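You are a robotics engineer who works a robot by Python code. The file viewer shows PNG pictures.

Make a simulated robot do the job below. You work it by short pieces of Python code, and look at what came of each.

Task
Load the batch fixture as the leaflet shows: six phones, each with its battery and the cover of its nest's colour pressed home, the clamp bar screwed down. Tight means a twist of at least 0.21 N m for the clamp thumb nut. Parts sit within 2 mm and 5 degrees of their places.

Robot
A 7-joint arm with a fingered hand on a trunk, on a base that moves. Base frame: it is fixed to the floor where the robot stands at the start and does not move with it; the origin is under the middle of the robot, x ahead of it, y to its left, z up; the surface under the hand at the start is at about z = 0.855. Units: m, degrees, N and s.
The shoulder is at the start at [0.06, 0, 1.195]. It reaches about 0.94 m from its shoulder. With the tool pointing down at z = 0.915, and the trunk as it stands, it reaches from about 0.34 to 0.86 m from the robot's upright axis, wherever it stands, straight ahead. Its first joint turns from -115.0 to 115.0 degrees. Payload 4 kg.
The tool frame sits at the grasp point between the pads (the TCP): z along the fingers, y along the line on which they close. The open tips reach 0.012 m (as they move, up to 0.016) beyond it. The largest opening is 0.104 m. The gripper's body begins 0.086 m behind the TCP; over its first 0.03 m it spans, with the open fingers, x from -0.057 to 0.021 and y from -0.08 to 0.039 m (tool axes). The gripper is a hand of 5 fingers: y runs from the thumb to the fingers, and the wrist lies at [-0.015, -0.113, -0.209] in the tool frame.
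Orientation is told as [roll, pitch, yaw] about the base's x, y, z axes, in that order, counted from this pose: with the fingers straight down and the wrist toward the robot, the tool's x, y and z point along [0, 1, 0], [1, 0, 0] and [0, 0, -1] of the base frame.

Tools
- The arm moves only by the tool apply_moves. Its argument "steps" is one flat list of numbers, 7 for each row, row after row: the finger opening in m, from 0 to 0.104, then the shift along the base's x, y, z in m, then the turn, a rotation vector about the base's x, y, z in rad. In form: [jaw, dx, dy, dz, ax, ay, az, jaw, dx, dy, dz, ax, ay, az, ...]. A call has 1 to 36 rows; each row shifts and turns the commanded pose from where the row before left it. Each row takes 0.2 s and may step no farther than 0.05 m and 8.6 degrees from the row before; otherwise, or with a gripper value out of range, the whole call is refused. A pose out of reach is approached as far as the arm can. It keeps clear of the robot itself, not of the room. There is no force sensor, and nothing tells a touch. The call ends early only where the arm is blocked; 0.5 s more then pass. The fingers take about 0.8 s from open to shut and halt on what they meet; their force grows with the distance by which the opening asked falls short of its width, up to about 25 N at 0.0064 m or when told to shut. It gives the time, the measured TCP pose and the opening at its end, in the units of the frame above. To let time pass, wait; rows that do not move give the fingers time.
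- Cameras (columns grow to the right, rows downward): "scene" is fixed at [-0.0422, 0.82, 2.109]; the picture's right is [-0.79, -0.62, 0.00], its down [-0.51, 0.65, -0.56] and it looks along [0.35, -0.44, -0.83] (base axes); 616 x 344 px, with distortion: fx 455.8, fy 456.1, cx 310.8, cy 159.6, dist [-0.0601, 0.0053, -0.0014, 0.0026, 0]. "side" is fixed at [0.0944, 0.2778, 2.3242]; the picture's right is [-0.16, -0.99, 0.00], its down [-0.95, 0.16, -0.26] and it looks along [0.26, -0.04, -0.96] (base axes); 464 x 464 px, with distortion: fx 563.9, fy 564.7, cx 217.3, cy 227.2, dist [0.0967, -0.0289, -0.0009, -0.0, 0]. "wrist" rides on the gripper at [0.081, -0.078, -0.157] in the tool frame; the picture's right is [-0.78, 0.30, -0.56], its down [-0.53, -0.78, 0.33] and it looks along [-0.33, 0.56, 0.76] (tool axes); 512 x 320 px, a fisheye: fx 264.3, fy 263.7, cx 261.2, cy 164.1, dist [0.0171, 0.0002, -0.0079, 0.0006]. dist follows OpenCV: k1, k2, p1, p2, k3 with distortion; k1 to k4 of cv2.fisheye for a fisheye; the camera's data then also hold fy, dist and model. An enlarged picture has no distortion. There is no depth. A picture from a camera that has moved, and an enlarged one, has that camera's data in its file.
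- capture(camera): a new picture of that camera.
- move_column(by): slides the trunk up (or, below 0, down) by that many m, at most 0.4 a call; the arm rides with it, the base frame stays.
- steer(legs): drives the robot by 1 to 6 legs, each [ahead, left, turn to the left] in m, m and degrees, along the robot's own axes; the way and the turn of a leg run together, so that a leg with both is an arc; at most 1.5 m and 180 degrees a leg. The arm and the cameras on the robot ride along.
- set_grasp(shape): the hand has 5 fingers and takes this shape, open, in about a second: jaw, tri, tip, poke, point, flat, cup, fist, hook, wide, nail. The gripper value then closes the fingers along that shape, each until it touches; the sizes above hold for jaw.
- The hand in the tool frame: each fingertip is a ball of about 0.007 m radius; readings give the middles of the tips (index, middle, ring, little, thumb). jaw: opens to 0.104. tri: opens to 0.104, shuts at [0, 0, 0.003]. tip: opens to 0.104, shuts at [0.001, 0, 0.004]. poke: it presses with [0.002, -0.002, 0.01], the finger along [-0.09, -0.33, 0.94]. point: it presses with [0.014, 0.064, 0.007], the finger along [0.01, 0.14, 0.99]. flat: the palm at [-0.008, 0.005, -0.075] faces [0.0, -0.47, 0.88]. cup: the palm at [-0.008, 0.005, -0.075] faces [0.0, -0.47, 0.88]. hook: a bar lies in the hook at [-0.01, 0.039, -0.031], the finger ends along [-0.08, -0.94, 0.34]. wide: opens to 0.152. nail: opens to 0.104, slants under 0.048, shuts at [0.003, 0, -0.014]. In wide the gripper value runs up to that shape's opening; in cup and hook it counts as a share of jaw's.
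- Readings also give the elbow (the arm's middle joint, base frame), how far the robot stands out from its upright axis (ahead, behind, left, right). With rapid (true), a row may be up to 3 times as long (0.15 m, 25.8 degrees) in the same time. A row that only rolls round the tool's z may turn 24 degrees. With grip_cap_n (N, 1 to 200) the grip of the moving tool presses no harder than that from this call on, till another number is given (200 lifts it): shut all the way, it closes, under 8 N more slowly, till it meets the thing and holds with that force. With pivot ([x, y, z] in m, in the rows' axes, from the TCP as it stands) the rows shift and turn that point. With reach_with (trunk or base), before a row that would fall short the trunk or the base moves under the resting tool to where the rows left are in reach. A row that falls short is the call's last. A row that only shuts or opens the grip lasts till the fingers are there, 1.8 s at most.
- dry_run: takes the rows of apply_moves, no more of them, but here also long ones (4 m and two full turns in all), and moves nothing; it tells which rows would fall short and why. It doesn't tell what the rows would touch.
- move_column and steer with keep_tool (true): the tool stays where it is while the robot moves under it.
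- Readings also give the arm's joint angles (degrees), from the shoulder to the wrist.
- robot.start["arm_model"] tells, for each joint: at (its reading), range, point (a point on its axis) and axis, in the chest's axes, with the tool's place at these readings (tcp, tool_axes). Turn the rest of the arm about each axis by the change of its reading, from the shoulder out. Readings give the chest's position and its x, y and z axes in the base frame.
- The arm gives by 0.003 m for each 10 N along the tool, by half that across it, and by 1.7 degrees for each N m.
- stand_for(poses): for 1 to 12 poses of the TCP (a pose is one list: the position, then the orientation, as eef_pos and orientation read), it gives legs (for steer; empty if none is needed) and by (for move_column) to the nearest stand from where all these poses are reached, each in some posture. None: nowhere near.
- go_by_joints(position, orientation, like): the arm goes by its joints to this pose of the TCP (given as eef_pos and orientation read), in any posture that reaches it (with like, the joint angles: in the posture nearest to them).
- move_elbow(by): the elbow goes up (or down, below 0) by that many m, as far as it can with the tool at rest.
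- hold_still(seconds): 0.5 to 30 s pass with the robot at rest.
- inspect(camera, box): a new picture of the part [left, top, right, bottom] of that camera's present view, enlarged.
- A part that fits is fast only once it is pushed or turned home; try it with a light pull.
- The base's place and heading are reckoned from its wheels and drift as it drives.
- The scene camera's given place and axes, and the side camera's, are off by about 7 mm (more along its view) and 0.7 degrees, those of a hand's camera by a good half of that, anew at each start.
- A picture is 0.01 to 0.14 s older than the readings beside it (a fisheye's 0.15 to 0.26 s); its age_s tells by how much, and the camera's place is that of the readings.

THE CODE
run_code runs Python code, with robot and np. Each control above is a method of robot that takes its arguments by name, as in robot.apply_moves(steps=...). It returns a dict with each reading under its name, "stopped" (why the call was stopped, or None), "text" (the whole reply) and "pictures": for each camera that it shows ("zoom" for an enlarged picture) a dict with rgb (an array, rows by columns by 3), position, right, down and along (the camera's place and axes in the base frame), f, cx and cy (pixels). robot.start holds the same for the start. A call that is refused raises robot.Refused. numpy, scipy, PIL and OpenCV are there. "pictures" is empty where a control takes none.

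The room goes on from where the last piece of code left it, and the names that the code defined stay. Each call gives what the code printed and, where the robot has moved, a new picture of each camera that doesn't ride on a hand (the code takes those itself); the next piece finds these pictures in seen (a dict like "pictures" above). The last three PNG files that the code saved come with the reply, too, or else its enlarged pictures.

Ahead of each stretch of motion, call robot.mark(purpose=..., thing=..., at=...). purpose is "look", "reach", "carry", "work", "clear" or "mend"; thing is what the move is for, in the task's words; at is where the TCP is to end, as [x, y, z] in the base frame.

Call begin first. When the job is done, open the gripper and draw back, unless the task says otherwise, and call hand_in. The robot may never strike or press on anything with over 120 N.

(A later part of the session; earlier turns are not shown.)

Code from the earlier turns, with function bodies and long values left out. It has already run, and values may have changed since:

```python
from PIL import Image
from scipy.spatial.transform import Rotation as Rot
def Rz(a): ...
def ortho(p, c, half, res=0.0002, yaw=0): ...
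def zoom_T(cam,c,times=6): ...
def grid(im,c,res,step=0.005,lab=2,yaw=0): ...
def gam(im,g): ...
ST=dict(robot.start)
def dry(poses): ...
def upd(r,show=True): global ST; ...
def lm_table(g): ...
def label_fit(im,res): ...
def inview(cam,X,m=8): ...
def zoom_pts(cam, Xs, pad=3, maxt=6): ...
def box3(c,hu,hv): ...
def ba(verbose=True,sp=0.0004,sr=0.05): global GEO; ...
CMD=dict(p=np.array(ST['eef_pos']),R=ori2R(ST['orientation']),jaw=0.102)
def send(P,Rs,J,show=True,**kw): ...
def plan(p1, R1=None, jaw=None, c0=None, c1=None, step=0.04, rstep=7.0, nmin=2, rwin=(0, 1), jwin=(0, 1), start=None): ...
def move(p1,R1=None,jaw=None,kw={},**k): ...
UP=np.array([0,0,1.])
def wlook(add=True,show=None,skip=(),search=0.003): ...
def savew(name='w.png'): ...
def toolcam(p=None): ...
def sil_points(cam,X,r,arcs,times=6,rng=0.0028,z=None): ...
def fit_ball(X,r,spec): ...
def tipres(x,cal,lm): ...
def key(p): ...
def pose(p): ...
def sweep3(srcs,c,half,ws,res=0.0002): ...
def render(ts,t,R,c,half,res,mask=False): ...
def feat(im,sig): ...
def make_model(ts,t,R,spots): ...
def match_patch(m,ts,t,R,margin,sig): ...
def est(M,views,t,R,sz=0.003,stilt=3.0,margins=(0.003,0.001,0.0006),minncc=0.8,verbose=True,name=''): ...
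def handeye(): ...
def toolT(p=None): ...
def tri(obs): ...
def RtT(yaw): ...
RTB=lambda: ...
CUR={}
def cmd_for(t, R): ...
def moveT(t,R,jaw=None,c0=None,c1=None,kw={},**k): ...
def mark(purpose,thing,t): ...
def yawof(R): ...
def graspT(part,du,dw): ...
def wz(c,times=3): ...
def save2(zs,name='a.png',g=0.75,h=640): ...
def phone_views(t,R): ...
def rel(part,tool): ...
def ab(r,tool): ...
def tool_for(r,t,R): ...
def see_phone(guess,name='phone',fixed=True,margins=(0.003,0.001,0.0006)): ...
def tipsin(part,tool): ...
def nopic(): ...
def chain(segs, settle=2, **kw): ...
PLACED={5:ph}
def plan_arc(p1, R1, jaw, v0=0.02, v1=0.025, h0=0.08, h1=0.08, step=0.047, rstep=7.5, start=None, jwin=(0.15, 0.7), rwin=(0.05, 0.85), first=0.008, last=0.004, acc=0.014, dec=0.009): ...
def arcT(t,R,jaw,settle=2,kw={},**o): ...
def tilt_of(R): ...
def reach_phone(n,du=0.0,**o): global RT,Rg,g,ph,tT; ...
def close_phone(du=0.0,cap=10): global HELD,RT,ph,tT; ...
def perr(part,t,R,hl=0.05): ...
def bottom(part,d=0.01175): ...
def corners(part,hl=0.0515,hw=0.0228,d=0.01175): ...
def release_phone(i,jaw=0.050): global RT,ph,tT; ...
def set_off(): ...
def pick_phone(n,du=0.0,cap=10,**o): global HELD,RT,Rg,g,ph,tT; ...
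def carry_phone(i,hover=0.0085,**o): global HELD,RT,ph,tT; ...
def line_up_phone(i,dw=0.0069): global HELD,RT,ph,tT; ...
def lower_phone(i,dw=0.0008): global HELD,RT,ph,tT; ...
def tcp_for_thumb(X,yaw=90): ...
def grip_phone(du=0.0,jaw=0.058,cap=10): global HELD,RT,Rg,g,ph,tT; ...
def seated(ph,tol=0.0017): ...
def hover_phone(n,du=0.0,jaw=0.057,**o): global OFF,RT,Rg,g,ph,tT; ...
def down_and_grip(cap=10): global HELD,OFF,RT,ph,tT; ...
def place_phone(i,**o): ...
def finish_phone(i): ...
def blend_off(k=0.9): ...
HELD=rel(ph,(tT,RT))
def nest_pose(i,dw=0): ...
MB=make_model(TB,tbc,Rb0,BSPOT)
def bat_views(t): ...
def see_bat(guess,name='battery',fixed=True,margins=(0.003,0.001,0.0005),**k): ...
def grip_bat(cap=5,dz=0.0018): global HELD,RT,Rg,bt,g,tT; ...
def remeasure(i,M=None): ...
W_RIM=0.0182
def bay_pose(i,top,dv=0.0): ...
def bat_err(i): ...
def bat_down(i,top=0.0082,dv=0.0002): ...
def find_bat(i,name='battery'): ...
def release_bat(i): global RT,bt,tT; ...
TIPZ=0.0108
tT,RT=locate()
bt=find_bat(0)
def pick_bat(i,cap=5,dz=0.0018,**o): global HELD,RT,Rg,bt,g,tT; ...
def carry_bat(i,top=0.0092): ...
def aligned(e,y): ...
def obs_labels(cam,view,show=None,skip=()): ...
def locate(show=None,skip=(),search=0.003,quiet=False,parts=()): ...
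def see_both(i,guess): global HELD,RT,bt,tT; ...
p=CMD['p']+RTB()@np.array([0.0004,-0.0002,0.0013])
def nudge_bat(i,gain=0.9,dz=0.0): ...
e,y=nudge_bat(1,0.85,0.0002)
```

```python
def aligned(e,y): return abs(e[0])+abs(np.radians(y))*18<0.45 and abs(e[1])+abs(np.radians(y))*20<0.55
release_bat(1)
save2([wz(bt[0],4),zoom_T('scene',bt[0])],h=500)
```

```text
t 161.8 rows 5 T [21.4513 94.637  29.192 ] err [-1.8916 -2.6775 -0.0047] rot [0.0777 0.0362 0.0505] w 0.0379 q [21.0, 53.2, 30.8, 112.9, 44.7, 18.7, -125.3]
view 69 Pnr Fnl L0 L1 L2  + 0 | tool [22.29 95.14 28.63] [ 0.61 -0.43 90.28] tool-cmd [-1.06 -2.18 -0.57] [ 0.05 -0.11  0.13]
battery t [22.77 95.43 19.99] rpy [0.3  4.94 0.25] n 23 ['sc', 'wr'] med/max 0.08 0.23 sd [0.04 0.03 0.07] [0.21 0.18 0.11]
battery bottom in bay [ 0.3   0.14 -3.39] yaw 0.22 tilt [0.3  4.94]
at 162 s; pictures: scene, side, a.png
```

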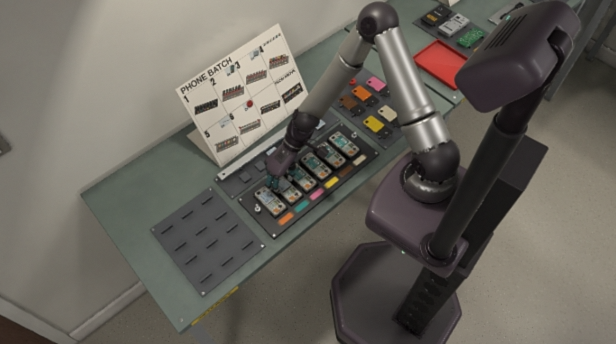

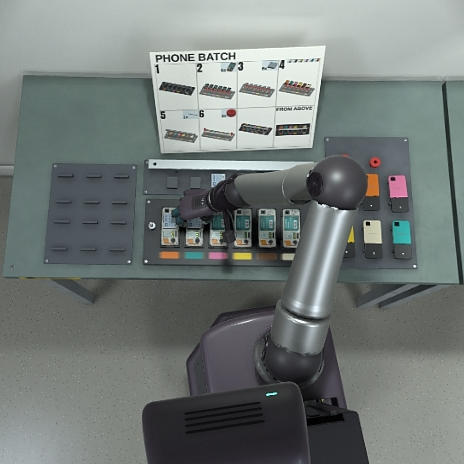

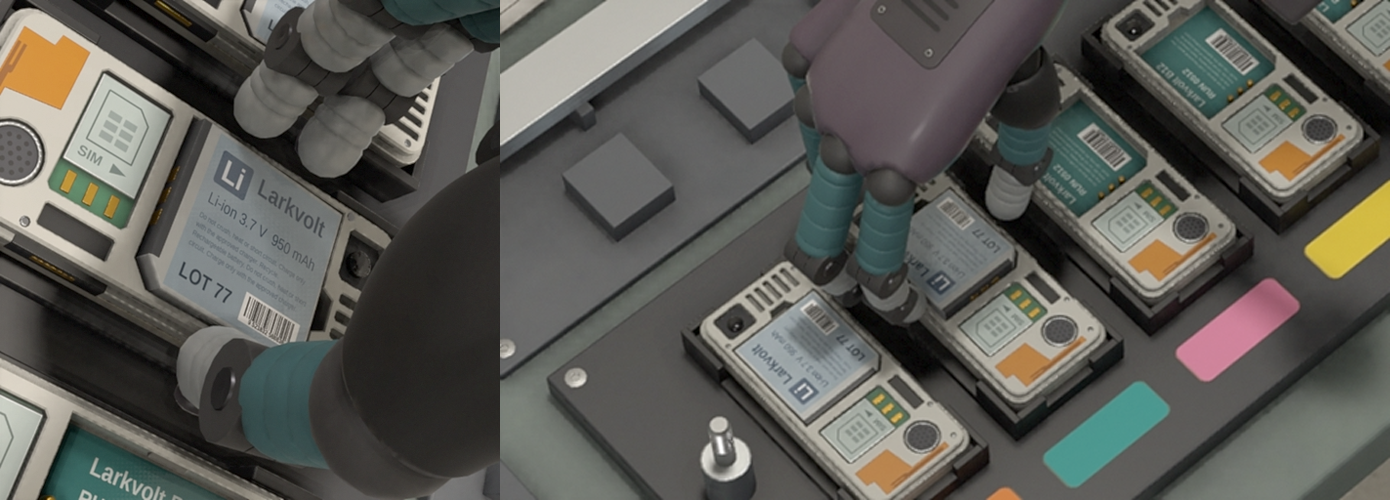

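```python
def press_bat(i,depth=0.006):
    global tT,RT
    c=bay_pose(i,0)[0]+[-0.002,0,0]; Rq=RtT(90); set_off()
    mark('work','press the battery home',c+[0,0,TIPZ])
    W=[(0.033,CMD['jaw']),(0.036,0.028),(0.0365,0.018),(0.035,0.010),(0.032,0.010),(0.029,0.010),(0.026,0.010),(W_RIM+TIPZ-depth,0.010),(W_RIM+TIPZ-depth,0.010),(W_RIM+TIPZ-depth,0.010)]
    t0=CUR['t']; P=[];Rs=[]
    for k,(w_,j) in enumerate(W):
        f=min(1,(k+1)/3); p,Rb=cmd_for(np.r_[t0[:2]*(1-f)+c[:2]*f,w_],Rq); P.append(p); Rs.append(Rb)
    send(P,Rs,[j for _,j in W],grip_cap_n=25)
    tT,RT=locate(); print(ST['fingertips'])
def check_bat(i):
    t,R=bay_pose(i,0); a=est(MB,[[zoom_T('scene',t)],[zoom_T('side',t)]],t,R,stilt=5,minncc=0.7,margins=(0.002,0.0006),name=f'check battery {i}')
    return a is not None and abs(a[0][2]-0.0183)<0.0006 and np.abs(tilt_of(a[1])[:2]).max()<1.3
def rim_gap():
    # room between the fingertips and the phone's rim
    p=PLACED[CURI]; out=[]
    for k,r in ((0,0.0068),(1,0.0068),(4,0.0075)):
        X=(tT+RT@np.array(ST['fingertips'][k])-np.r_[p[0][:2],W_RIM])@p[1]; out.append(np.hypot(max(abs(X[1])-0.0211,0),X[2])-r)
    return np.array(out)
OFF=np.array([-0.0013,-0.0021,-0.0003])
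press_bat(1)
pick_bat(2,dz=0.0021,v0=0.015,v1=0.02,h0=0.025,h1=0.02,jwin=(0.2,0.65))
print(check_bat(1)); nopic()
```

```text
t 165.2 rows 10 T [20.7419 95.2259 30.092 ] err [-0.575 -2.197  6.792] rot [0.1987 0.1008 0.3201] w 0.01 q [21.2, 53.1, 31.3, 113.4, 44.5, 17.8, -125.2]
view 70 Pnr Fnl L0 L1 L2  + 0 | tool [19.9  95.56 29.4 ] [ 0.26 -0.18 90.29] tool-cmd [-1.42 -1.87  6.1 ] [ 0.26 -0.18  0.41]
[[0.0082, 0.011, 0.004], [-0.008, 0.0119, 0.0044], [-0.0249, -0.0068, -0.0563], [-0.0371, -0.0079, -0.0616], [-0.0005, -0.0122, 0.0028]]
t 167.9 rows 13 T [142.9053  36.3674  12.892 ] err [ 0.6754 -0.3251  0.792 ] rot [0.0998 0.2001 0.2709] w 0.042 q [19.0, 59.9, 19.0, 90.1, 36.0, 37.0, -119.7]
view 71 Pfr Ffl L1  + 0 | tool [141.49  35.44  11.72] [ 0.36 -0.15 90.32] tool-cmd [-0.74 -1.25 -0.38] [ 0.36 -0.15  0.39]
battery t [140.94  34.45   8.75] rpy [0.33 0.04 0.09] n 13 ['wr'] med/max 0.03 0.06 sd [0.16 0.16 0.32] [0.23 0.23 0.11]
grasp error [0.56 0.69 0.88]
t 169.3 rows 2 T [140.5759  35.1576  10.992 ] err [-1.1804 -1.103  -0.2143] rot [ 0.2434 -0.0433 -0.0411] w 0.0312 q [19.6, 59.8, 19.6, 91.0, 36.5, 35.6, -120.5]
battery t [140.14  35.01   9.42] rpy [-0.31  0.61 -0.44] n 12 ['wr'] med/max 0.04 0.1 sd [0.24 0.23 0.44] [0.26 0.27 0.12]
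tips in part [array([-8.7, 23.6, -2.6]), array([ 9.8, 24.2, -2.3]), array([ -0.1, -24.5,  -1.7])] 0.0312
held [0.1818 0.5711 1.5605]
check battery 1 t [22.31 95.3  18.04] rpy [ 0.39 -0.2   0.27] n 29 ['sc', 'si'] med/max 0.06 0.28 sd [0.05 0.04 0.12] [0.46 0.38 0.17]
True
at 169 s; pictures: scene, side, a.png
```

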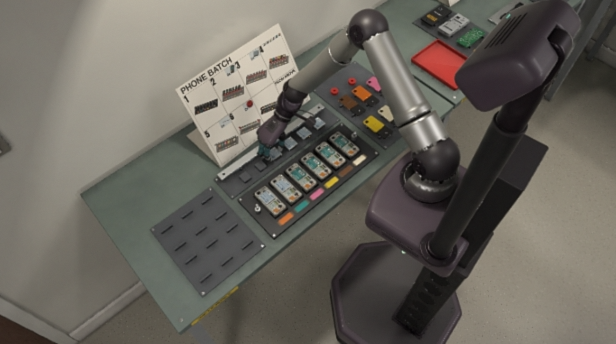

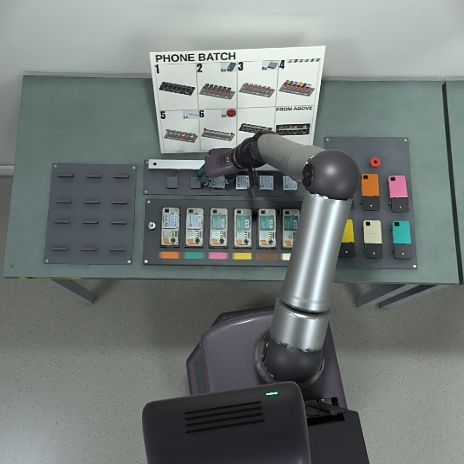

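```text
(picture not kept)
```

```python
def bat_top():  # height of the battery's top over the rim at which the fingertips stay 0.6 mm clear
    return 0.0062+0.0006+(0.0041-HELD[0][2])
def place_bat(i):
    global CURI
    CURI=i; e,y=carry_bat(i,top=bat_top()+0.0003); gap=rim_gap(); print('gap',gap*1e3)
    for k in range(2):
        if aligned(e,y): break
        e,y=nudge_bat(i,0.9 if k==0 else 0.8,0.0005-gap.min() if (gap.min()<0.0003 or gap.min()>0.001) else 0.0); gap=rim_gap(); print('gap',gap*1e3)
    if not aligned(e,y): print('not aligned'); return False
    e,y=release_bat(i)
    ok=e[2]<-2.4 and abs(tilt_of(bt[1])[0])<2.5 and tilt_of(bt[1])[1]>-1
    print('in the bay',ok); return ok
ok=place_bat(2)
save2([wz(bt[0],4),zoom_T('scene',bt[0])],h=450)
```

```text
phone2 t [10.37 31.43 17.94] rpy [0.04 0.07 0.12] n 28 ['sc', 'si'] med/max 0.07 0.39 sd [0.06 0.04 0.13] [0.1  0.09 0.07]
t 172.3 rows 14 T [23.4735 31.1704 30.392 ] err [-0.671  -1.8082  0.6928] rot [0.1351 0.267  0.0283] w 0.0314 q [29.5, 51.3, 28.7, 115.8, 44.0, 22.6, -133.1]
view 73 Pnr Ffl Fnl L0 L1 L2 L3  + 0 | tool [23.14 31.19 30.27] [-0.75 -0.43 90.31] tool-cmd [-1.01 -1.79  0.58] [ 0.21 -0.06  0.14]
phone t [10.23 31.29 18.46] rpy [0.05 0.1  0.06] n 19 ['sc', 'si', 'wr'] med/max 0.08 0.48 sd [0.03 0.08 0.1 ] [0.1  0.1  0.11]
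battery t [22.85 31.14 29.51] rpy [ 0.43 -0.2   0.87] n 26 ['sc', 'si', 'wr'] med/max 0.05 0.14 sd [0.04 0.03 0.06] [0.21 0.18 0.1 ]
tips in part [array([-8.3, 24.3, -3.5]), array([ 8.7, 23.9, -3.4]), array([  0.4, -24.4,  -1.9])] 0.0314
battery bottom in bay [ 0.31 -0.12  6.11] yaw 0.81 tilt [ 0.43 -0.2 ]
gap [1.6673 1.8265 2.3419]
t 173.4 rows 5 T [24.1105 32.1923 29.392 ] err [ 0.2489 -0.8936  0.86  ] rot [ 0.4352 -0.136   0.0899] w 0.0314 q [30.5, 51.9, 29.6, 116.1, 44.6, 21.5, -134.0]
view 74 Pnr Ffl Fnl L0 L1 L2 L3  + 0 | tool [22.59 31.55 28.31] [-0.97 -0.82 89.79] tool-cmd [-1.27 -1.53 -0.22] [-0.   -0.46  0.19]
phone t [10.18 31.2  18.38] rpy [0.05 0.11 0.01] n 18 ['sc', 'si', 'wr'] med/max 0.09 0.48 sd [0.03 0.08 0.09] [0.1  0.09 0.12]
battery t [22.45 31.63 27.34] rpy [ 0.8  -0.34  0.38] n 27 ['sc', 'si', 'wr'] med/max 0.07 0.22 sd [0.04 0.03 0.06] [0.2  0.19 0.11]
tips in part [array([-8.5, 24.2, -3.3]), array([ 8.5, 23.8, -3.1]), array([  0.2, -24.5,  -1.7])] 0.0314
battery bottom in bay [-0.03  0.5   3.94] yaw 0.37 tilt [ 0.8  -0.34]
gap [0.2517 0.3541 0.1847]
t 174.5 rows 5 T [24.375  31.8317 29.892 ] err [ 0.4932 -0.8554  1.0447] rot [ 0.4349 -0.137   0.3459] w 0.0324 q [30.5, 51.9, 29.5, 116.1, 44.6, 21.6, -134.0]
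view 75 Pnr Ffl Fnl L0 L1 L2 L3  + 0 | tool [22.92 31.15 28.85] [-0.97 -0.83 89.79] tool-cmd [-0.96 -1.54  0.01] [-0.01 -0.46  0.44]
phone t [10.16 31.2  18.38] rpy [0.06 0.12 0.04] n 19 ['sc', 'si', 'wr'] med/max 0.08 0.46 sd [0.03 0.08 0.09] [0.1  0.1  0.12]
battery t [22.34 31.16 28.08] rpy [ 0.41 -0.44 -1.02] n 28 ['sc', 'si', 'wr'] med/max 0.07 0.27 sd [0.04 0.03 0.06] [0.2  0.19 0.1 ]
tips in part [array([-8.6, 24.1, -3.3]), array([ 8.4, 24. , -3.2]), array([  0.6, -24.1,  -2.8])] 0.0324
battery bottom in bay [-0.1  -0.01  4.68] yaw -1.07 tilt [ 0.41 -0.44]
gap [0.542  0.6853 0.0724]
t 176.4 rows 5 T [24.375  31.8317 29.892 ] err [ 0.4932 -0.8554  1.0447] rot [ 0.4349 -0.137   0.3459] w 0.0397 q [30.5, 51.8, 29.5, 116.1, 44.6, 21.6, -134.0]
view 76 Pnr Ffl Fnl L0 L1 L2 L3  + 0 | tool [22.92 31.21 28.89] [-0.97 -0.82 89.8 ] tool-cmd [-0.96 -1.47  0.05] [-0.01 -0.46  0.45]
battery t [22.68 31.26 20.11] rpy [ 0.19  5.05 -0.07] n 23 ['sc', 'wr'] med/max 0.06 0.14 sd [0.04 0.03 0.06] [0.19 0.17 0.11]
battery bottom in bay [-0.26  0.06 -3.27] yaw -0.12 tilt [0.19 5.05]
in the bay True
at 176 s; pictures: scene, side, a.png
```

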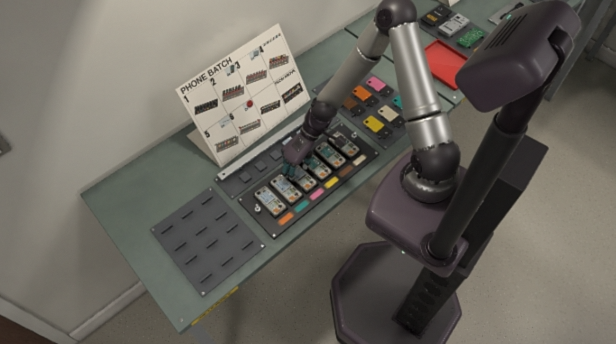

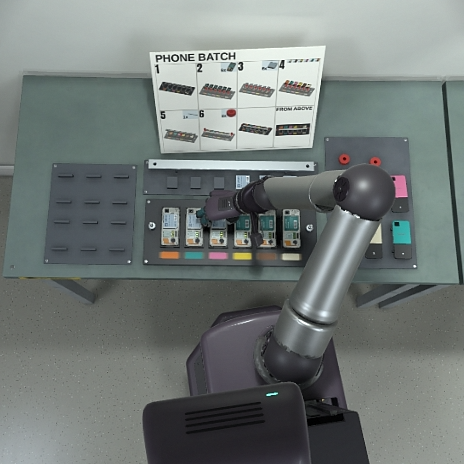

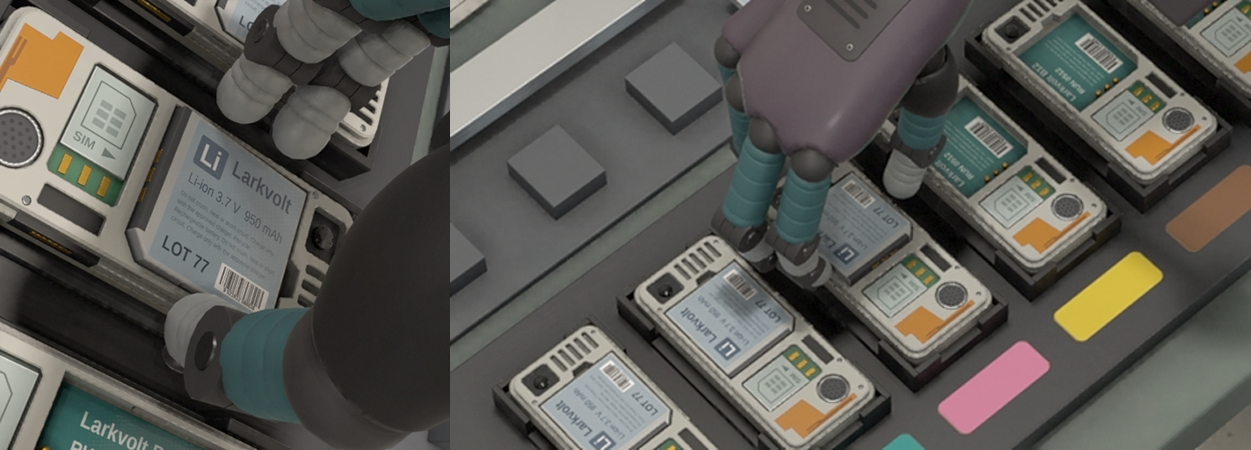

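```python
def aligned(e,y): return -0.45<e[0]<0.36 and abs(e[1])<0.48 and abs(y)<1.3
def nudge_bat(i,gain=0.9,dz=0.0):
    t,R=bay_pose(i,0); e=(bt[0]+bt[1]@[0,0,-0.0052]-t)*[1,1,0]; y=yawof(R.T@bt[1])
    p=CMD['p']-RTB()@e*gain+UP*dz; Rb=Rz(-y*0.4)@CMD['R']
    send([p]*5,[Rb]*5,[0.0]*5); return see_both(i,None)
OFF=np.array([-0.0011,-0.0018,0.0])
def next_bat(i):
    press_bat(i-1,0.0055)
    pick_bat(i,dz=0.0021,v0=0.015,v1=0.02,h0=0.025,h1=0.02,jwin=(0.15,0.5))
    assert check_bat(i-1)
    return place_bat(i)
ok=next_bat(3); nopic()
```

```text
t 180.0 rows 10 T [21.0885 31.4728 30.192 ] err [-0.4929 -1.5393  6.692 ] rot [-0.1978 -0.2994  0.3204] w 0.0105 q [28.4, 51.1, 28.0, 115.6, 43.4, 22.6, -131.6]
view 77 Pnr Ffl Fnl L0 L1 L2 L3  + 0 | tool [21.12 30.95 29.55] [-0.3   0.2  90.27] tool-cmd [-0.46 -2.06  6.05] [-0.3   0.2   0.39]
[[0.009, 0.012, 0.0044], [-0.0078, 0.0128, 0.0045], [-0.0251, -0.0071, -0.0552], [-0.0363, -0.0079, -0.0623], [-0.0001, -0.0119, 0.0028]]
t 182.8 rows 13 T [137.9366 -30.1203  13.292 ] err [-0.1366 -0.2508  1.492 ] rot [ 0.     -0.3     0.1946] w 0.044 q [26.4, 58.9, 18.0, 91.4, 34.2, 40.7, -124.9]
view 78 Ffl L2 L3  + 0 | tool [137.75 -31.5   12.17] [-0.24 -0.08 90.21] tool-cmd [-0.33 -1.63  0.37] [-0.24 -0.08  0.31]
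battery t [136.84 -31.85   8.7 ] rpy [ 0.36 -0.03  0.05] n 15 ['wr'] med/max 0.03 0.11 sd [0.19 0.17 0.35] [0.23 0.23 0.11]
grasp error [0.9  0.05 1.37]
t 184.0 rows 2 T [137.3865 -32.2433  11.392 ] err [ 0.0999 -2.3785  0.8711] rot [-0.0225 -0.3363 -0.1728] w 0.033 q [26.5, 59.1, 18.0, 91.6, 34.4, 40.2, -124.9]
battery t [137.38 -31.89   8.86] rpy [ 0.1   0.05 -0.78] n 14 ['wr'] med/max 0.03 0.08 sd [0.17 0.16 0.32] [0.24 0.23 0.11]
tips in part [array([-8.5, 23.2, -1.9]), array([ 7.8, 24.6, -1.2]), array([  1.1, -24.6,  -1.5])] 0.033
held [ 0.5014 -0.0465  1.6036]
check battery 2 t [22.83 31.51 18.04] rpy [ 0.1   0.07 -0.4 ] n 29 ['sc', 'si'] med/max 0.05 0.27 sd [0.05 0.04 0.12] [0.44 0.37 0.17]
phone3 t [  9.74 -32.58  18.28] rpy [0.05 0.09 0.08] n 28 ['sc', 'si'] med/max 0.09 0.38 sd [0.06 0.05 0.12] [0.1  0.09 0.08]
t 187.5 rows 14 T [ 23.9018 -32.4672  30.792 ] err [ 0.2427 -1.7571  1.392 ] rot [ 0.115  -0.1899 -0.0679] w 0.0 q [35.3, 50.0, 24.2, 115.2, 39.4, 29.5, -135.7]
view 80 Ffl Fnl L0 L1 L2 L3 L4  + 0 | tool [ 23.46 -32.23  30.  ] [-0.15  0.03 90.69] tool-cmd [-0.19 -1.52  0.6 ] [-0.14 -0.09  0.12]
phone t [  9.69 -32.74  18.5 ] rpy [0.07 0.1  0.05] n 19 ['sc', 'si', 'wr'] med/max 0.1 0.34 sd [0.03 0.08 0.09] [0.1  0.1  0.12]
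battery too few patches 0
Traceback (most recent call last):
  File "code88", line 6, in place_bat
    CURI=i; e,y=carry_bat(i,top=bat_top()+0.0003); gap=rim_gap(); print('gap',gap*1e3)
                ~~~~~~~~~^^^^^^^^^^^^^^^^^^^^^^^^
  File "code81", line 20, in carry_bat
    return see_both(i,None)
  File "code82", line 41, in see_both
    bt=see_bat(guess if guess is not None else ab(HELD,(tT,RT))); HELD=rel(bt,(tT,RT)); tipsin(bt,(tT,RT))
                                                                       ~~~^^^^^^^^^^^^
  File "code31", line 10, in rel
    def rel(part,tool): return (part[0]-tool[0])@tool[1], tool[1].T@part[1]
                                ~~~~^^^
TypeError: 'NoneType' object is not subscriptable
at 187 s; pictures: scene, side, 1324_zoom.png, 1325_zoom.png, 1326_zoom.png
```

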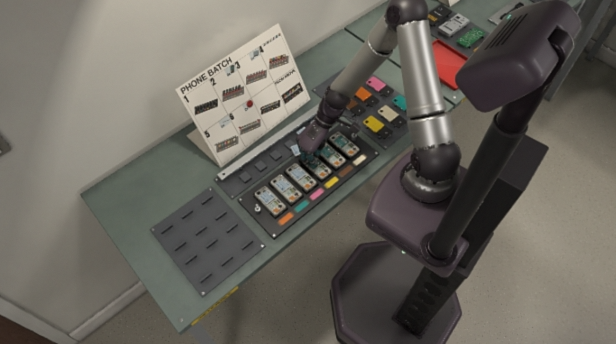

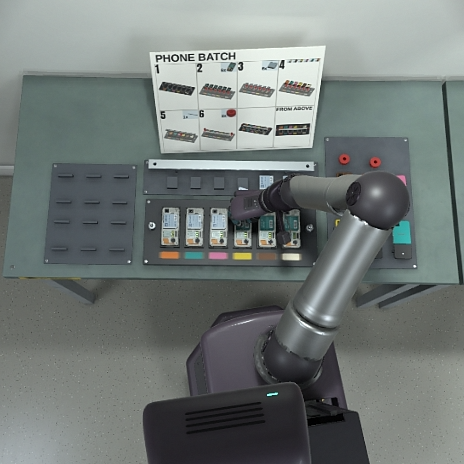

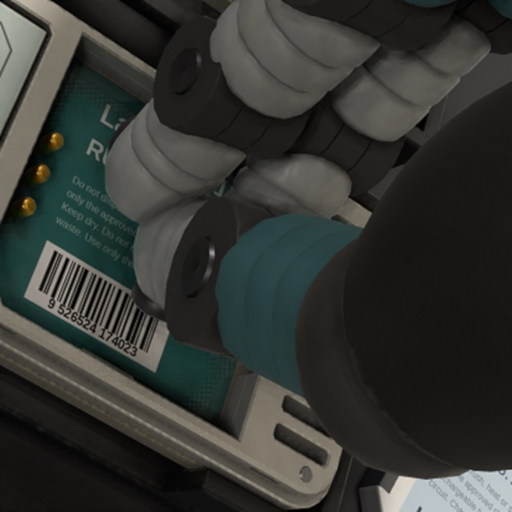

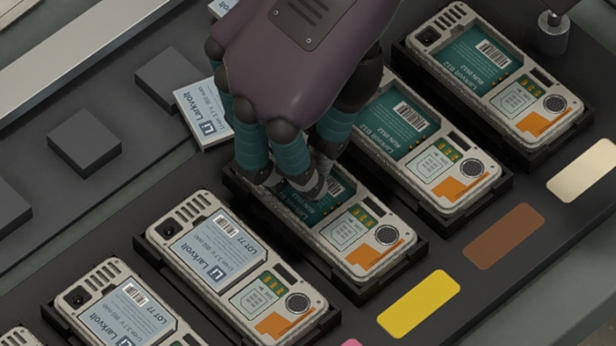

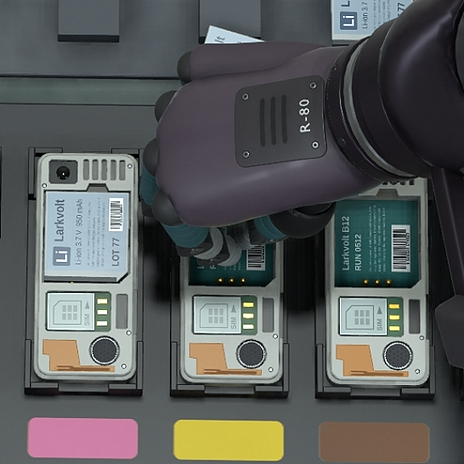

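```python
c=np.array([0.108,-0.03,0.0])
zs=zoom_T('scene',c); zd=zoom_T('side',c)
Image.fromarray(np.hstack([grid(gam(ortho(z_,c,(0.06,0.05),0.00013),0.7),c,0.00013) for z_ in (zs,zd)])).save('a.png')
save2([zs],'b.png',h=692)
savew('c.png')
```

```text
at 187 s; pictures: a.png, b.png, c.png
```

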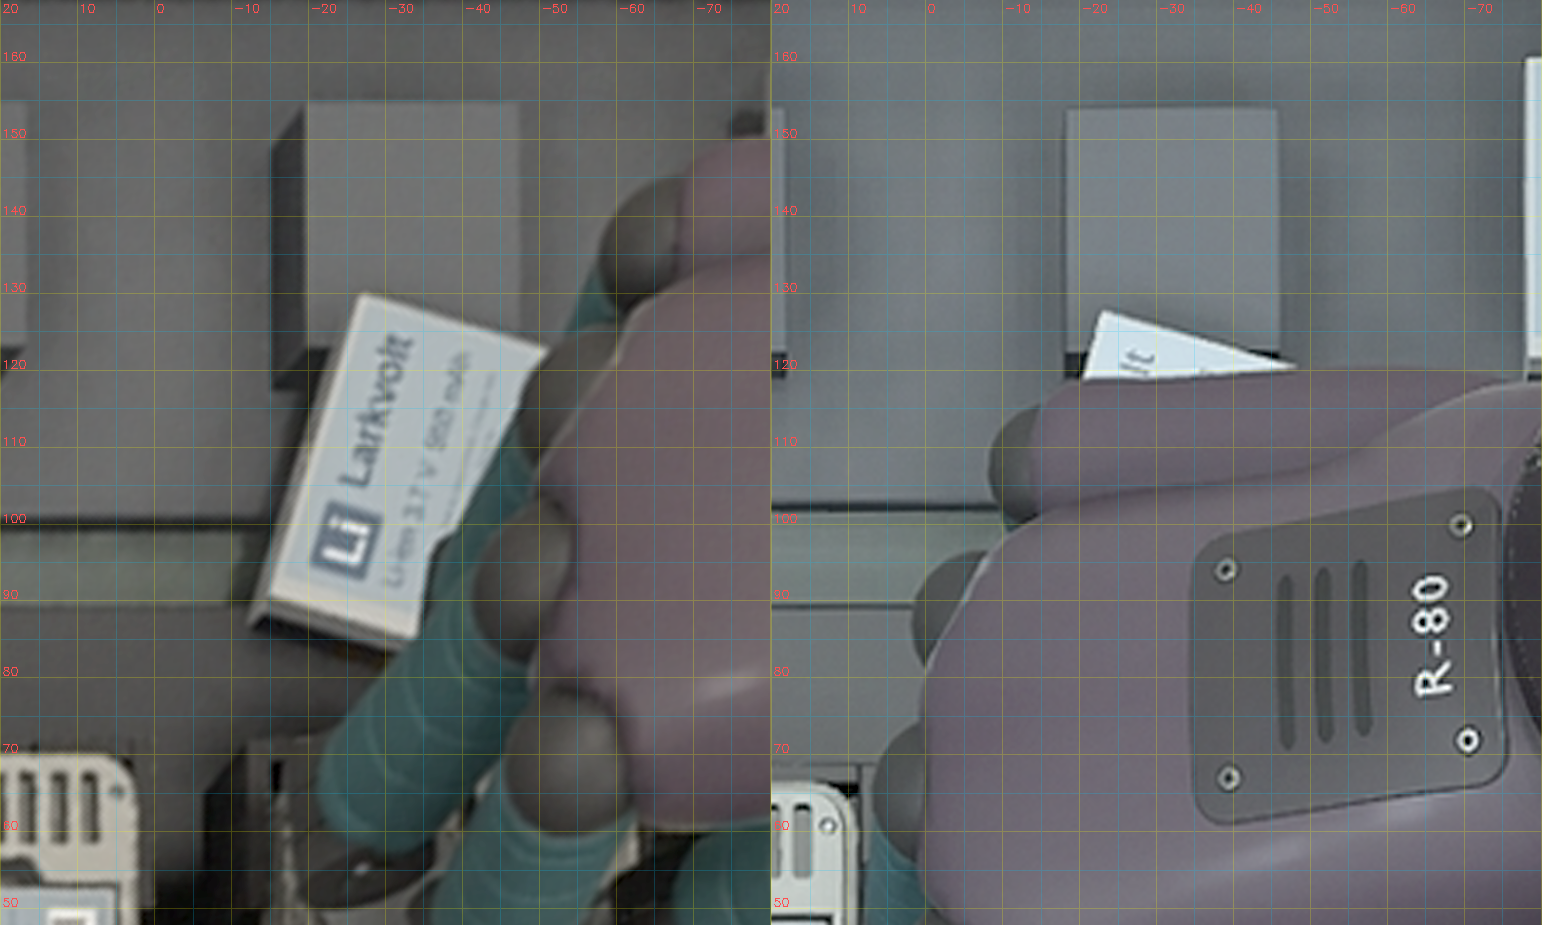

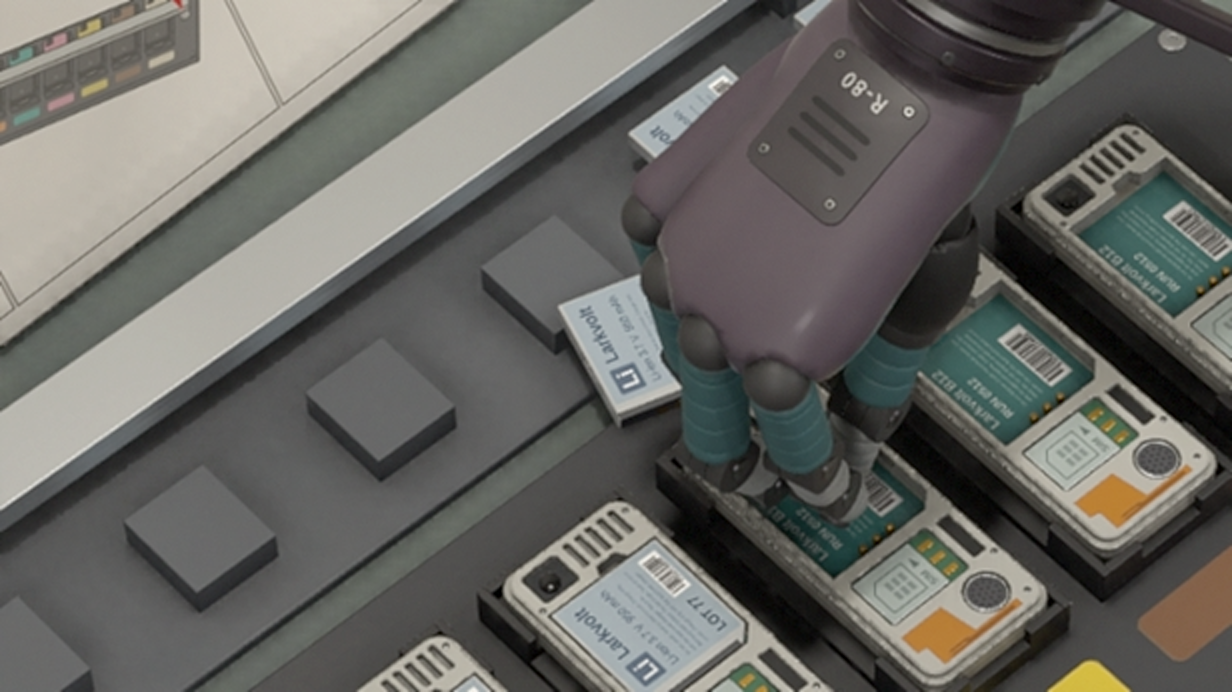

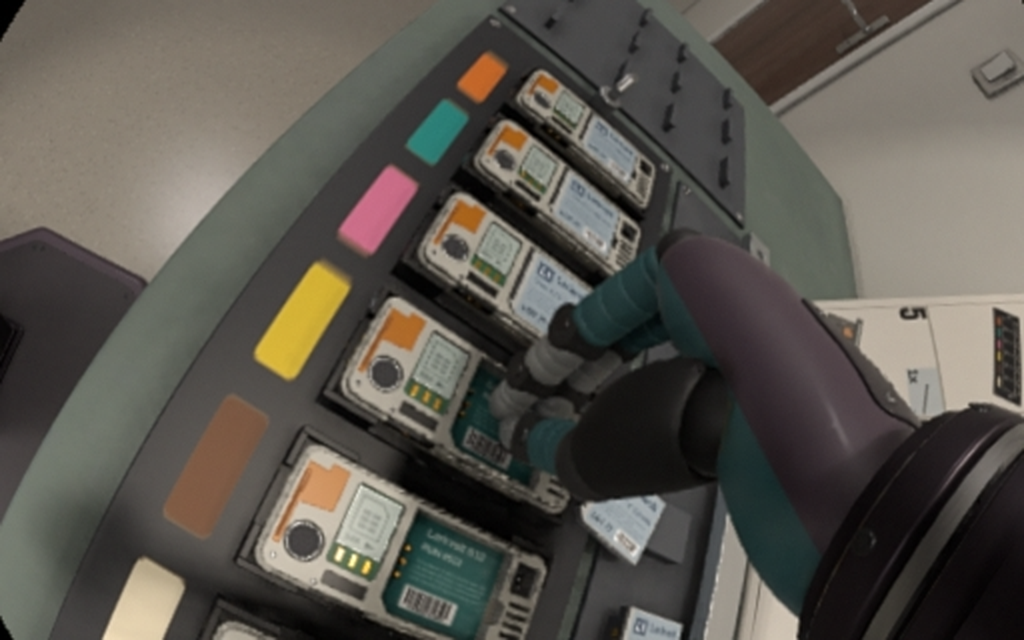

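```python
Rg0=Rz(-16)@Rot.from_euler('y',-6,degrees=True).as_matrix()
v=[[zs],[wz(np.array([0.1,-0.04,0.007]),5)]]
b=est(MB,v,np.array([0.1005,-0.0345,0.007]),Rg0,stilt=10,sz=0.005,minncc=0.7,margins=(0.004,0.0015,0.0006),name='fallen')
def corn(b,hl=0.0205,hw=0.0183,d=0.0052): return np.array([b[0]+b[1]@[a*hl,c*hw,-d] for a in (-1,1) for c in (1,-1)])*1e3
print(corn(b))
```

```text
fallen t [ 99.78 -34.69   7.54] rpy [  1.49  -5.03 -15.89] n 17 ['sc', 'wr'] med/max 0.03 0.1 sd [0.06 0.03 0.07] [0.25 0.18 0.13]
[[ 85.585  -11.4836   1.0379]
 [ 75.6478 -46.6959   0.088 ]
 [124.8665 -22.6662   4.6322]
 [114.9292 -57.8785   3.6823]]
at 187 s; pictures: 1330_zoom.png
```

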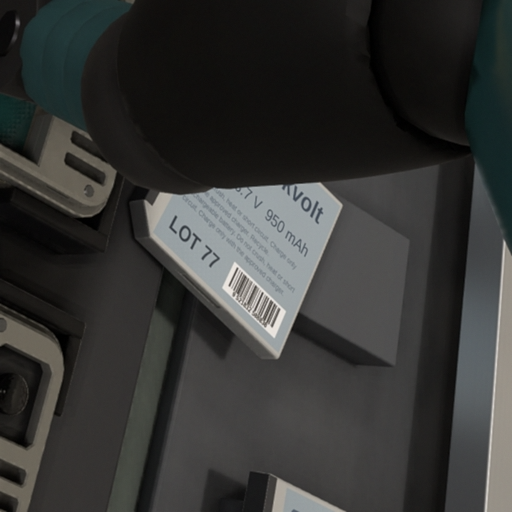

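```python
def grasp_fallen(b):
    R=Rz(4)@b[1]; return b[0]+b[1]@np.array([0.002,0.0001,0.0010]), R@RtT(90)
g,Rg=grasp_fallen(b); OFF=np.array([-0.0006,-0.0017,0.0002]); set_off()
mark('mend','fallen battery',g)
arcT(g+[0,0,0.014],Rg,0.044,settle=4,v0=0.012,v1=0.008,h0=0.02,h1=0.02,jwin=(0.2,0.6),dec=0.006,last=0.003,grip_cap_n=None) if False else arcT(g+[0,0,0.014],Rg,0.044,settle=4,v0=0.012,v1=0.008,h0=0.02,h1=0.02,jwin=(0.2,0.6),dec=0.006,last=0.003)
tT,RT=locate(); bt=see_bat(b); tipsin(bt,(tT,RT))
save2([wz(bt[0],4),zoom_T('scene',bt[0])],h=500)
```

```text
t 190.0 rows 12 T [100.5372 -34.484   22.292 ] err [-1.6965 -1.047  -0.2201] rot [-0.2083 -0.0305  0.1773] w 0.0432 q [37.2, 54.7, 27.4, 108.1, 47.6, 22.4, -136.4]
view 81 Ffl L2 L3  + 0 | tool [100.91 -34.84  23.07] [-5.09 -1.33 78.35] tool-cmd [-1.33 -1.4   0.56] [-0.07  0.17  0.23]
battery t [100.03 -34.61   7.22] rpy [  1.6   -5.33 -15.91] n 35 ['sc', 'si', 'wr'] med/max 0.08 0.26 sd [0.04 0.02 0.06] [0.23 0.18 0.11]
tips in part [array([-8.4, 28.9, 12.4]), array([ 9.1, 30.1, 12.1]), array([  3.7, -28.7,  12.6])] 0.0432
at 190 s; pictures: scene, side, a.png
```

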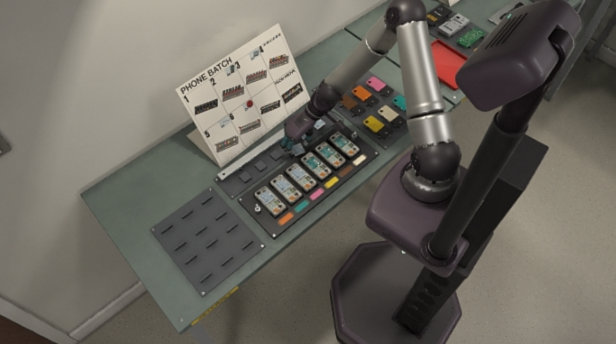

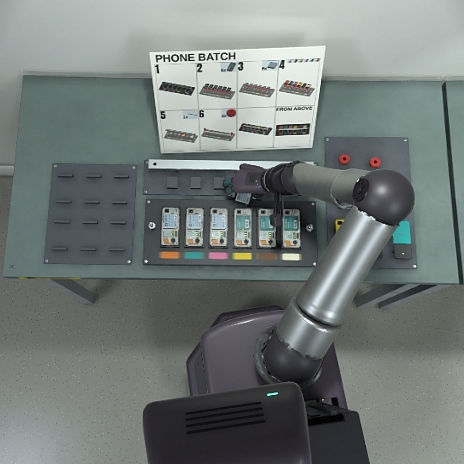

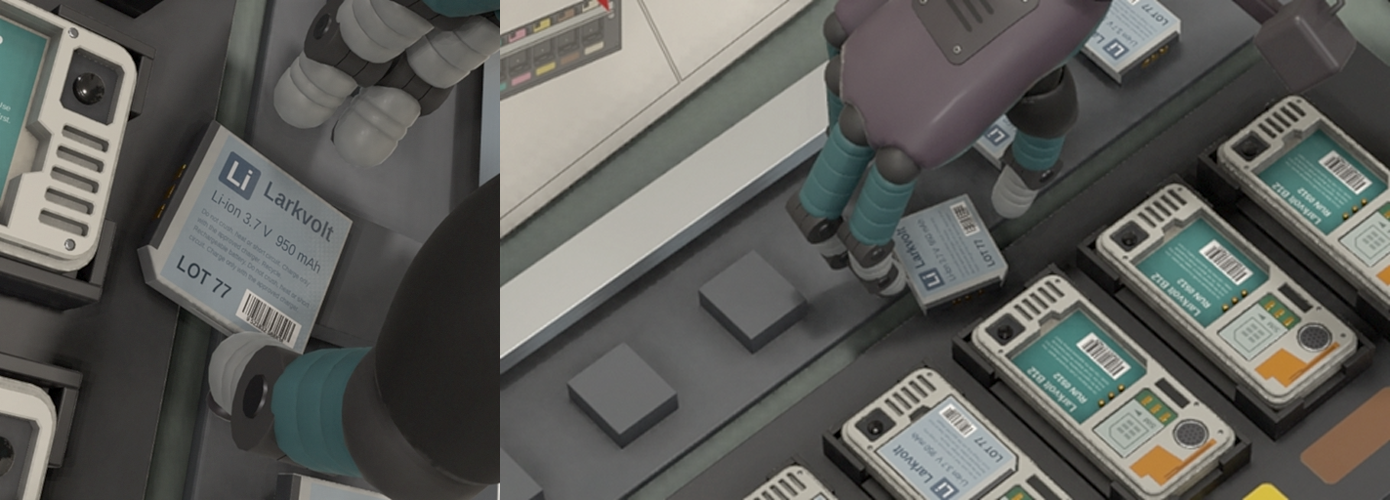

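```python
g,Rg=grasp_fallen(bt); blend_off(0.3)
p,Rb=cmd_for(g,Rg); P,Rs,J=plan(p,Rb,0.044,step=0.006)
send(P+[p]*5,Rs+[Rb]*5,J+[0.044,0.044,0.0,0.0,0.0],grip_cap_n=6)
tT,RT=locate(); bt=see_bat((bt[0],Rz(3)@bt[1])); HELD=rel(bt,(tT,RT)); tipsin(bt,(tT,RT)); print('held',HELD[0]*1e3)
save2([wz(bt[0],4),zoom_T('scene',bt[0])],h=500)
```

```text
t 192.6 rows 9 T [102.4656 -35.6761   9.292 ] err [-0.6325 -2.1032  1.3631] rot [ 0.0301 -0.0455  0.2552] w 0.0341 q [38.2, 57.7, 28.2, 107.1, 47.5, 21.1, -138.3]
view 82 Ffl L2 L3  + 0 | tool [102.7  -34.99   8.46] [-5.28 -1.8  78.35] tool-cmd [-0.4  -1.42  0.53] [-0.01 -0.04  0.31]
battery t [ 99.67 -34.24   7.59] rpy [  1.55  -5.77 -14.65] n 29 ['sc', 'si', 'wr'] med/max 0.14 0.32 sd [0.04 0.02 0.05] [0.26 0.21 0.13]
tips in part [array([-6.2, 24.2, -3.2]), array([10.7, 23.5, -3.1]), array([  4.7, -23.1,  -2.5])] 0.0341
held [3.1842 0.0957 0.5864]
at 193 s; pictures: scene, side, a.png
```

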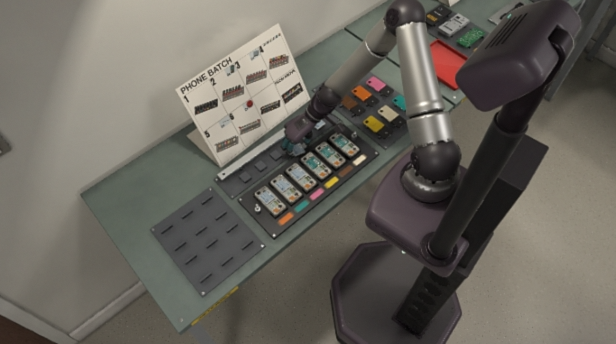

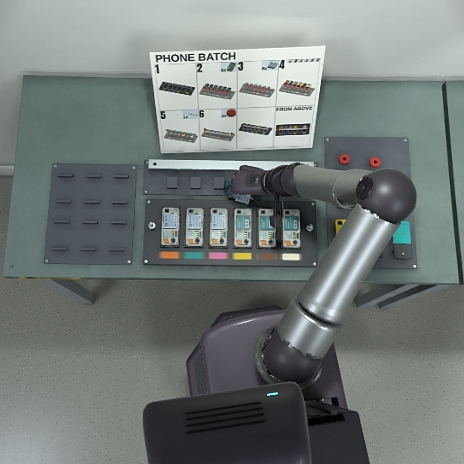

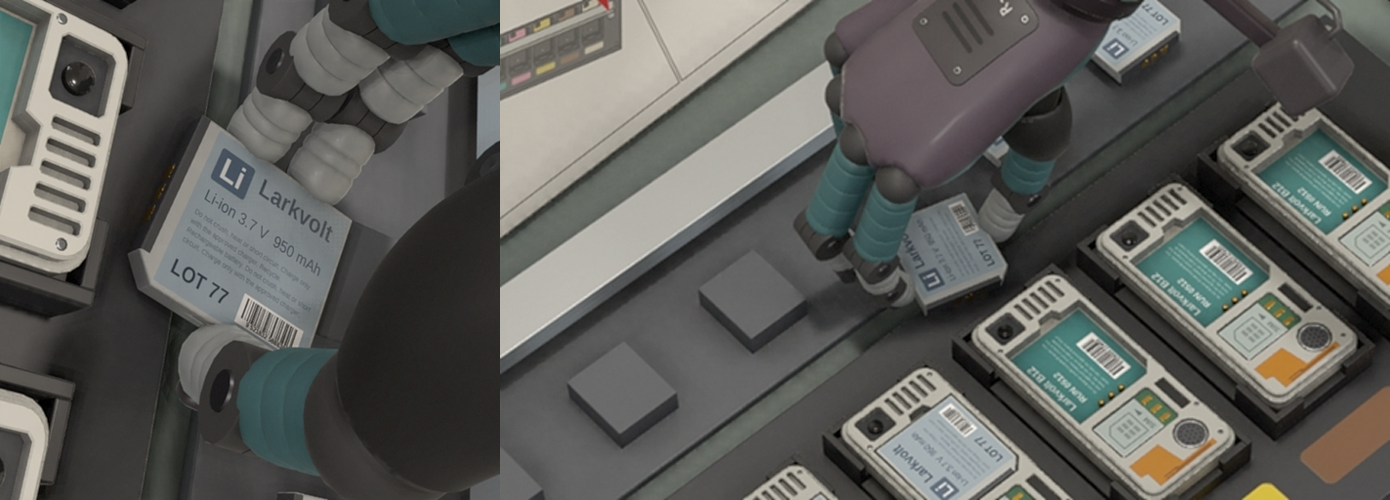

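```python
def carry_bat(i,top=0.0092,v0=0.015):
    remeasure(i)
    set_off(); t1,R1=tool_for(HELD,*bay_pose(i,top))
    mark('carry','battery to its phone',t1)
    arcT(t1,R1,0.0,settle=4,v0=v0,v1=0.008,h0=0.03,h1=0.022,first=0.004,acc=0.006,dec=0.006,last=0.003,rwin=(0.25,0.8))
    return see_both(i,None)
def finish_bat(i,e,y):
    global CURI
    CURI=i; gap=rim_gap(); print('gap',gap*1e3)
    for k in range(2):
        if aligned(e,y) and gap.min()<0.0016: break
        e,y=nudge_bat(i,0.9 if k==0 else 0.8,0.0006-gap.min() if (gap.min()<0.0003 or gap.min()>0.001) else 0.0); gap=rim_gap(); print('gap',gap*1e3)
    if not aligned(e,y): print('not aligned'); return False
    e,y=release_bat(i)
    ok=e[2]<-2.4 and abs(tilt_of(bt[1])[0])<2.5 and tilt_of(bt[1])[1]>-1
    print('in the bay',ok); return ok
def nudge_bat(i,gain=0.9,dz=0.0):
    t,R=bay_pose(i,0); e=(bt[0]+bt[1]@[0,0,-0.0052]-t)*[1,1,0]; y=yawof(R.T@bt[1]); dy=-y*(0.4 if abs(y)<1.3 else 0.85)
    arm=RTB()@(bt[0]-tT)
    p=CMD['p']-RTB()@e*gain+UP*dz+(arm-Rz(dy)@arm); Rb=Rz(dy)@CMD['R']
    send([p]*5,[Rb]*5,[0.0]*5); return see_both(i,None)
OFF=np.array([-0.0006,-0.0016,0.0003])
e,y=carry_bat(3,top=bat_top()+0.001,v0=0.026)
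ok=finish_bat(3,e,y); nopic()
```

```text
phone3 t [  9.75 -32.66  18.12] rpy [0.05 0.08 0.11] n 28 ['sc', 'si'] med/max 0.07 0.41 sd [0.05 0.04 0.12] [0.1  0.09 0.08]
t 195.6 rows 14 T [ 26.6475 -32.5052  31.392 ] err [ 0.7886 -1.5256  1.6242] rot [0.1662 0.0489 0.1064] w 0.0351 q [34.2, 50.3, 22.7, 113.3, 37.9, 32.8, -135.5]
view 83 Ffl Fnl L0 L1 L2 L3 L4  + 0 | tool [ 25.74 -33.57  29.77] [ 0.66 -0.65 92.88] tool-cmd [-0.12 -2.59 -0.  ] [ 0.1  -0.12  0.09]
phone t [  9.66 -32.66  18.31] rpy [0.06 0.13 0.05] n 22 ['sc', 'si', 'wr'] med/max 0.08 0.4 sd [0.03 0.07 0.08] [0.1 0.1 0.1]
battery t [ 23.07 -33.52  29.12] rpy [-0.14  0.38  0.31] n 31 ['sc', 'si', 'wr'] med/max 0.06 0.22 sd [0.03 0.02 0.05] [0.21 0.19 0.1 ]
tips in part [array([-7.6, 23.3, -3.9]), array([11.3, 23.7, -3.3]), array([  4.1, -25. ,  -1. ])] 0.0351
battery bottom in bay [ 1.06 -0.88  5.72] yaw 0.26 tilt [-0.14  0.38]
gap [0.3427 0.9581 3.6133]
t 196.7 rows 5 T [ 24.9667 -31.5751  31.392 ] err [ 0.06   -1.3843  1.6242] rot [0.1662 0.0487 0.2113] w 0.0351 q [34.2, 50.2, 22.9, 113.6, 38.0, 32.6, -135.5]
view 84 Ffl Fnl L0 L1 L2 L3 L4  + 0 | tool [ 24.57 -32.62  30.35] [ 0.57 -0.66 92.87] tool-cmd [-0.34 -2.43  0.58] [ 0.01 -0.12  0.18]
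phone t [  9.63 -32.72  18.3 ] rpy [0.07 0.14 0.01] n 19 ['sc', 'si', 'wr'] med/max 0.1 0.43 sd [0.03 0.09 0.09] [0.1  0.09 0.12]
battery t [ 21.78 -32.69  29.89] rpy [-0.13  0.28  0.26] n 30 ['sc', 'si', 'wr'] med/max 0.07 0.18 sd [0.03 0.03 0.05] [0.21 0.19 0.1 ]
tips in part [array([-7.5, 23.4, -4.1]), array([11.4, 23.8, -3.5]), array([  4.2, -24.9,  -1.2])] 0.0351
battery bottom in bay [-0.2   0.02  6.49] yaw 0.25 tilt [-0.13  0.28]
gap [1.1266 1.8156 3.7611]
t 198.6 rows 5 T [ 24.9667 -31.5751  31.392 ] err [ 0.06   -1.3843  1.6242] rot [0.1662 0.0487 0.2113] w 0.0409 q [34.2, 50.2, 22.9, 113.6, 38.0, 32.6, -135.5]
view 85 Ffl Fnl L0 L1 L2 L3 L4  + 0 | tool [ 24.6  -32.64  30.37] [ 0.58 -0.66 92.87] tool-cmd [-0.31 -2.45  0.6 ] [ 0.02 -0.12  0.18]
battery t [ 22.75 -32.64  19.93] rpy [0.13 4.77 0.24] n 25 ['sc', 'wr'] med/max 0.04 0.19 sd [0.03 0.03 0.05] [0.18 0.16 0.1 ]
battery bottom in bay [ 0.36  0.09 -3.45] yaw 0.23 tilt [0.13 4.77]
in the bay True
at 199 s; pictures: scene, side, a.png
```

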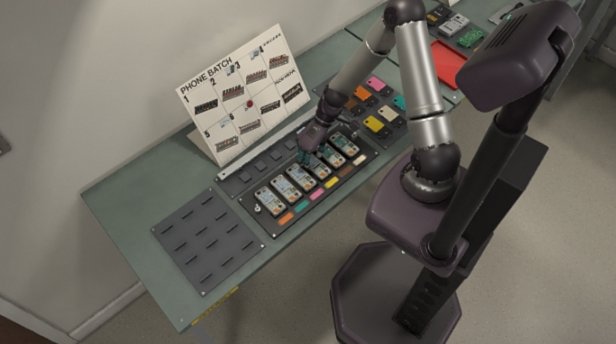

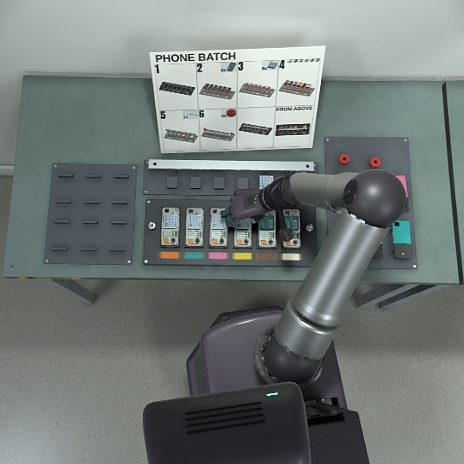

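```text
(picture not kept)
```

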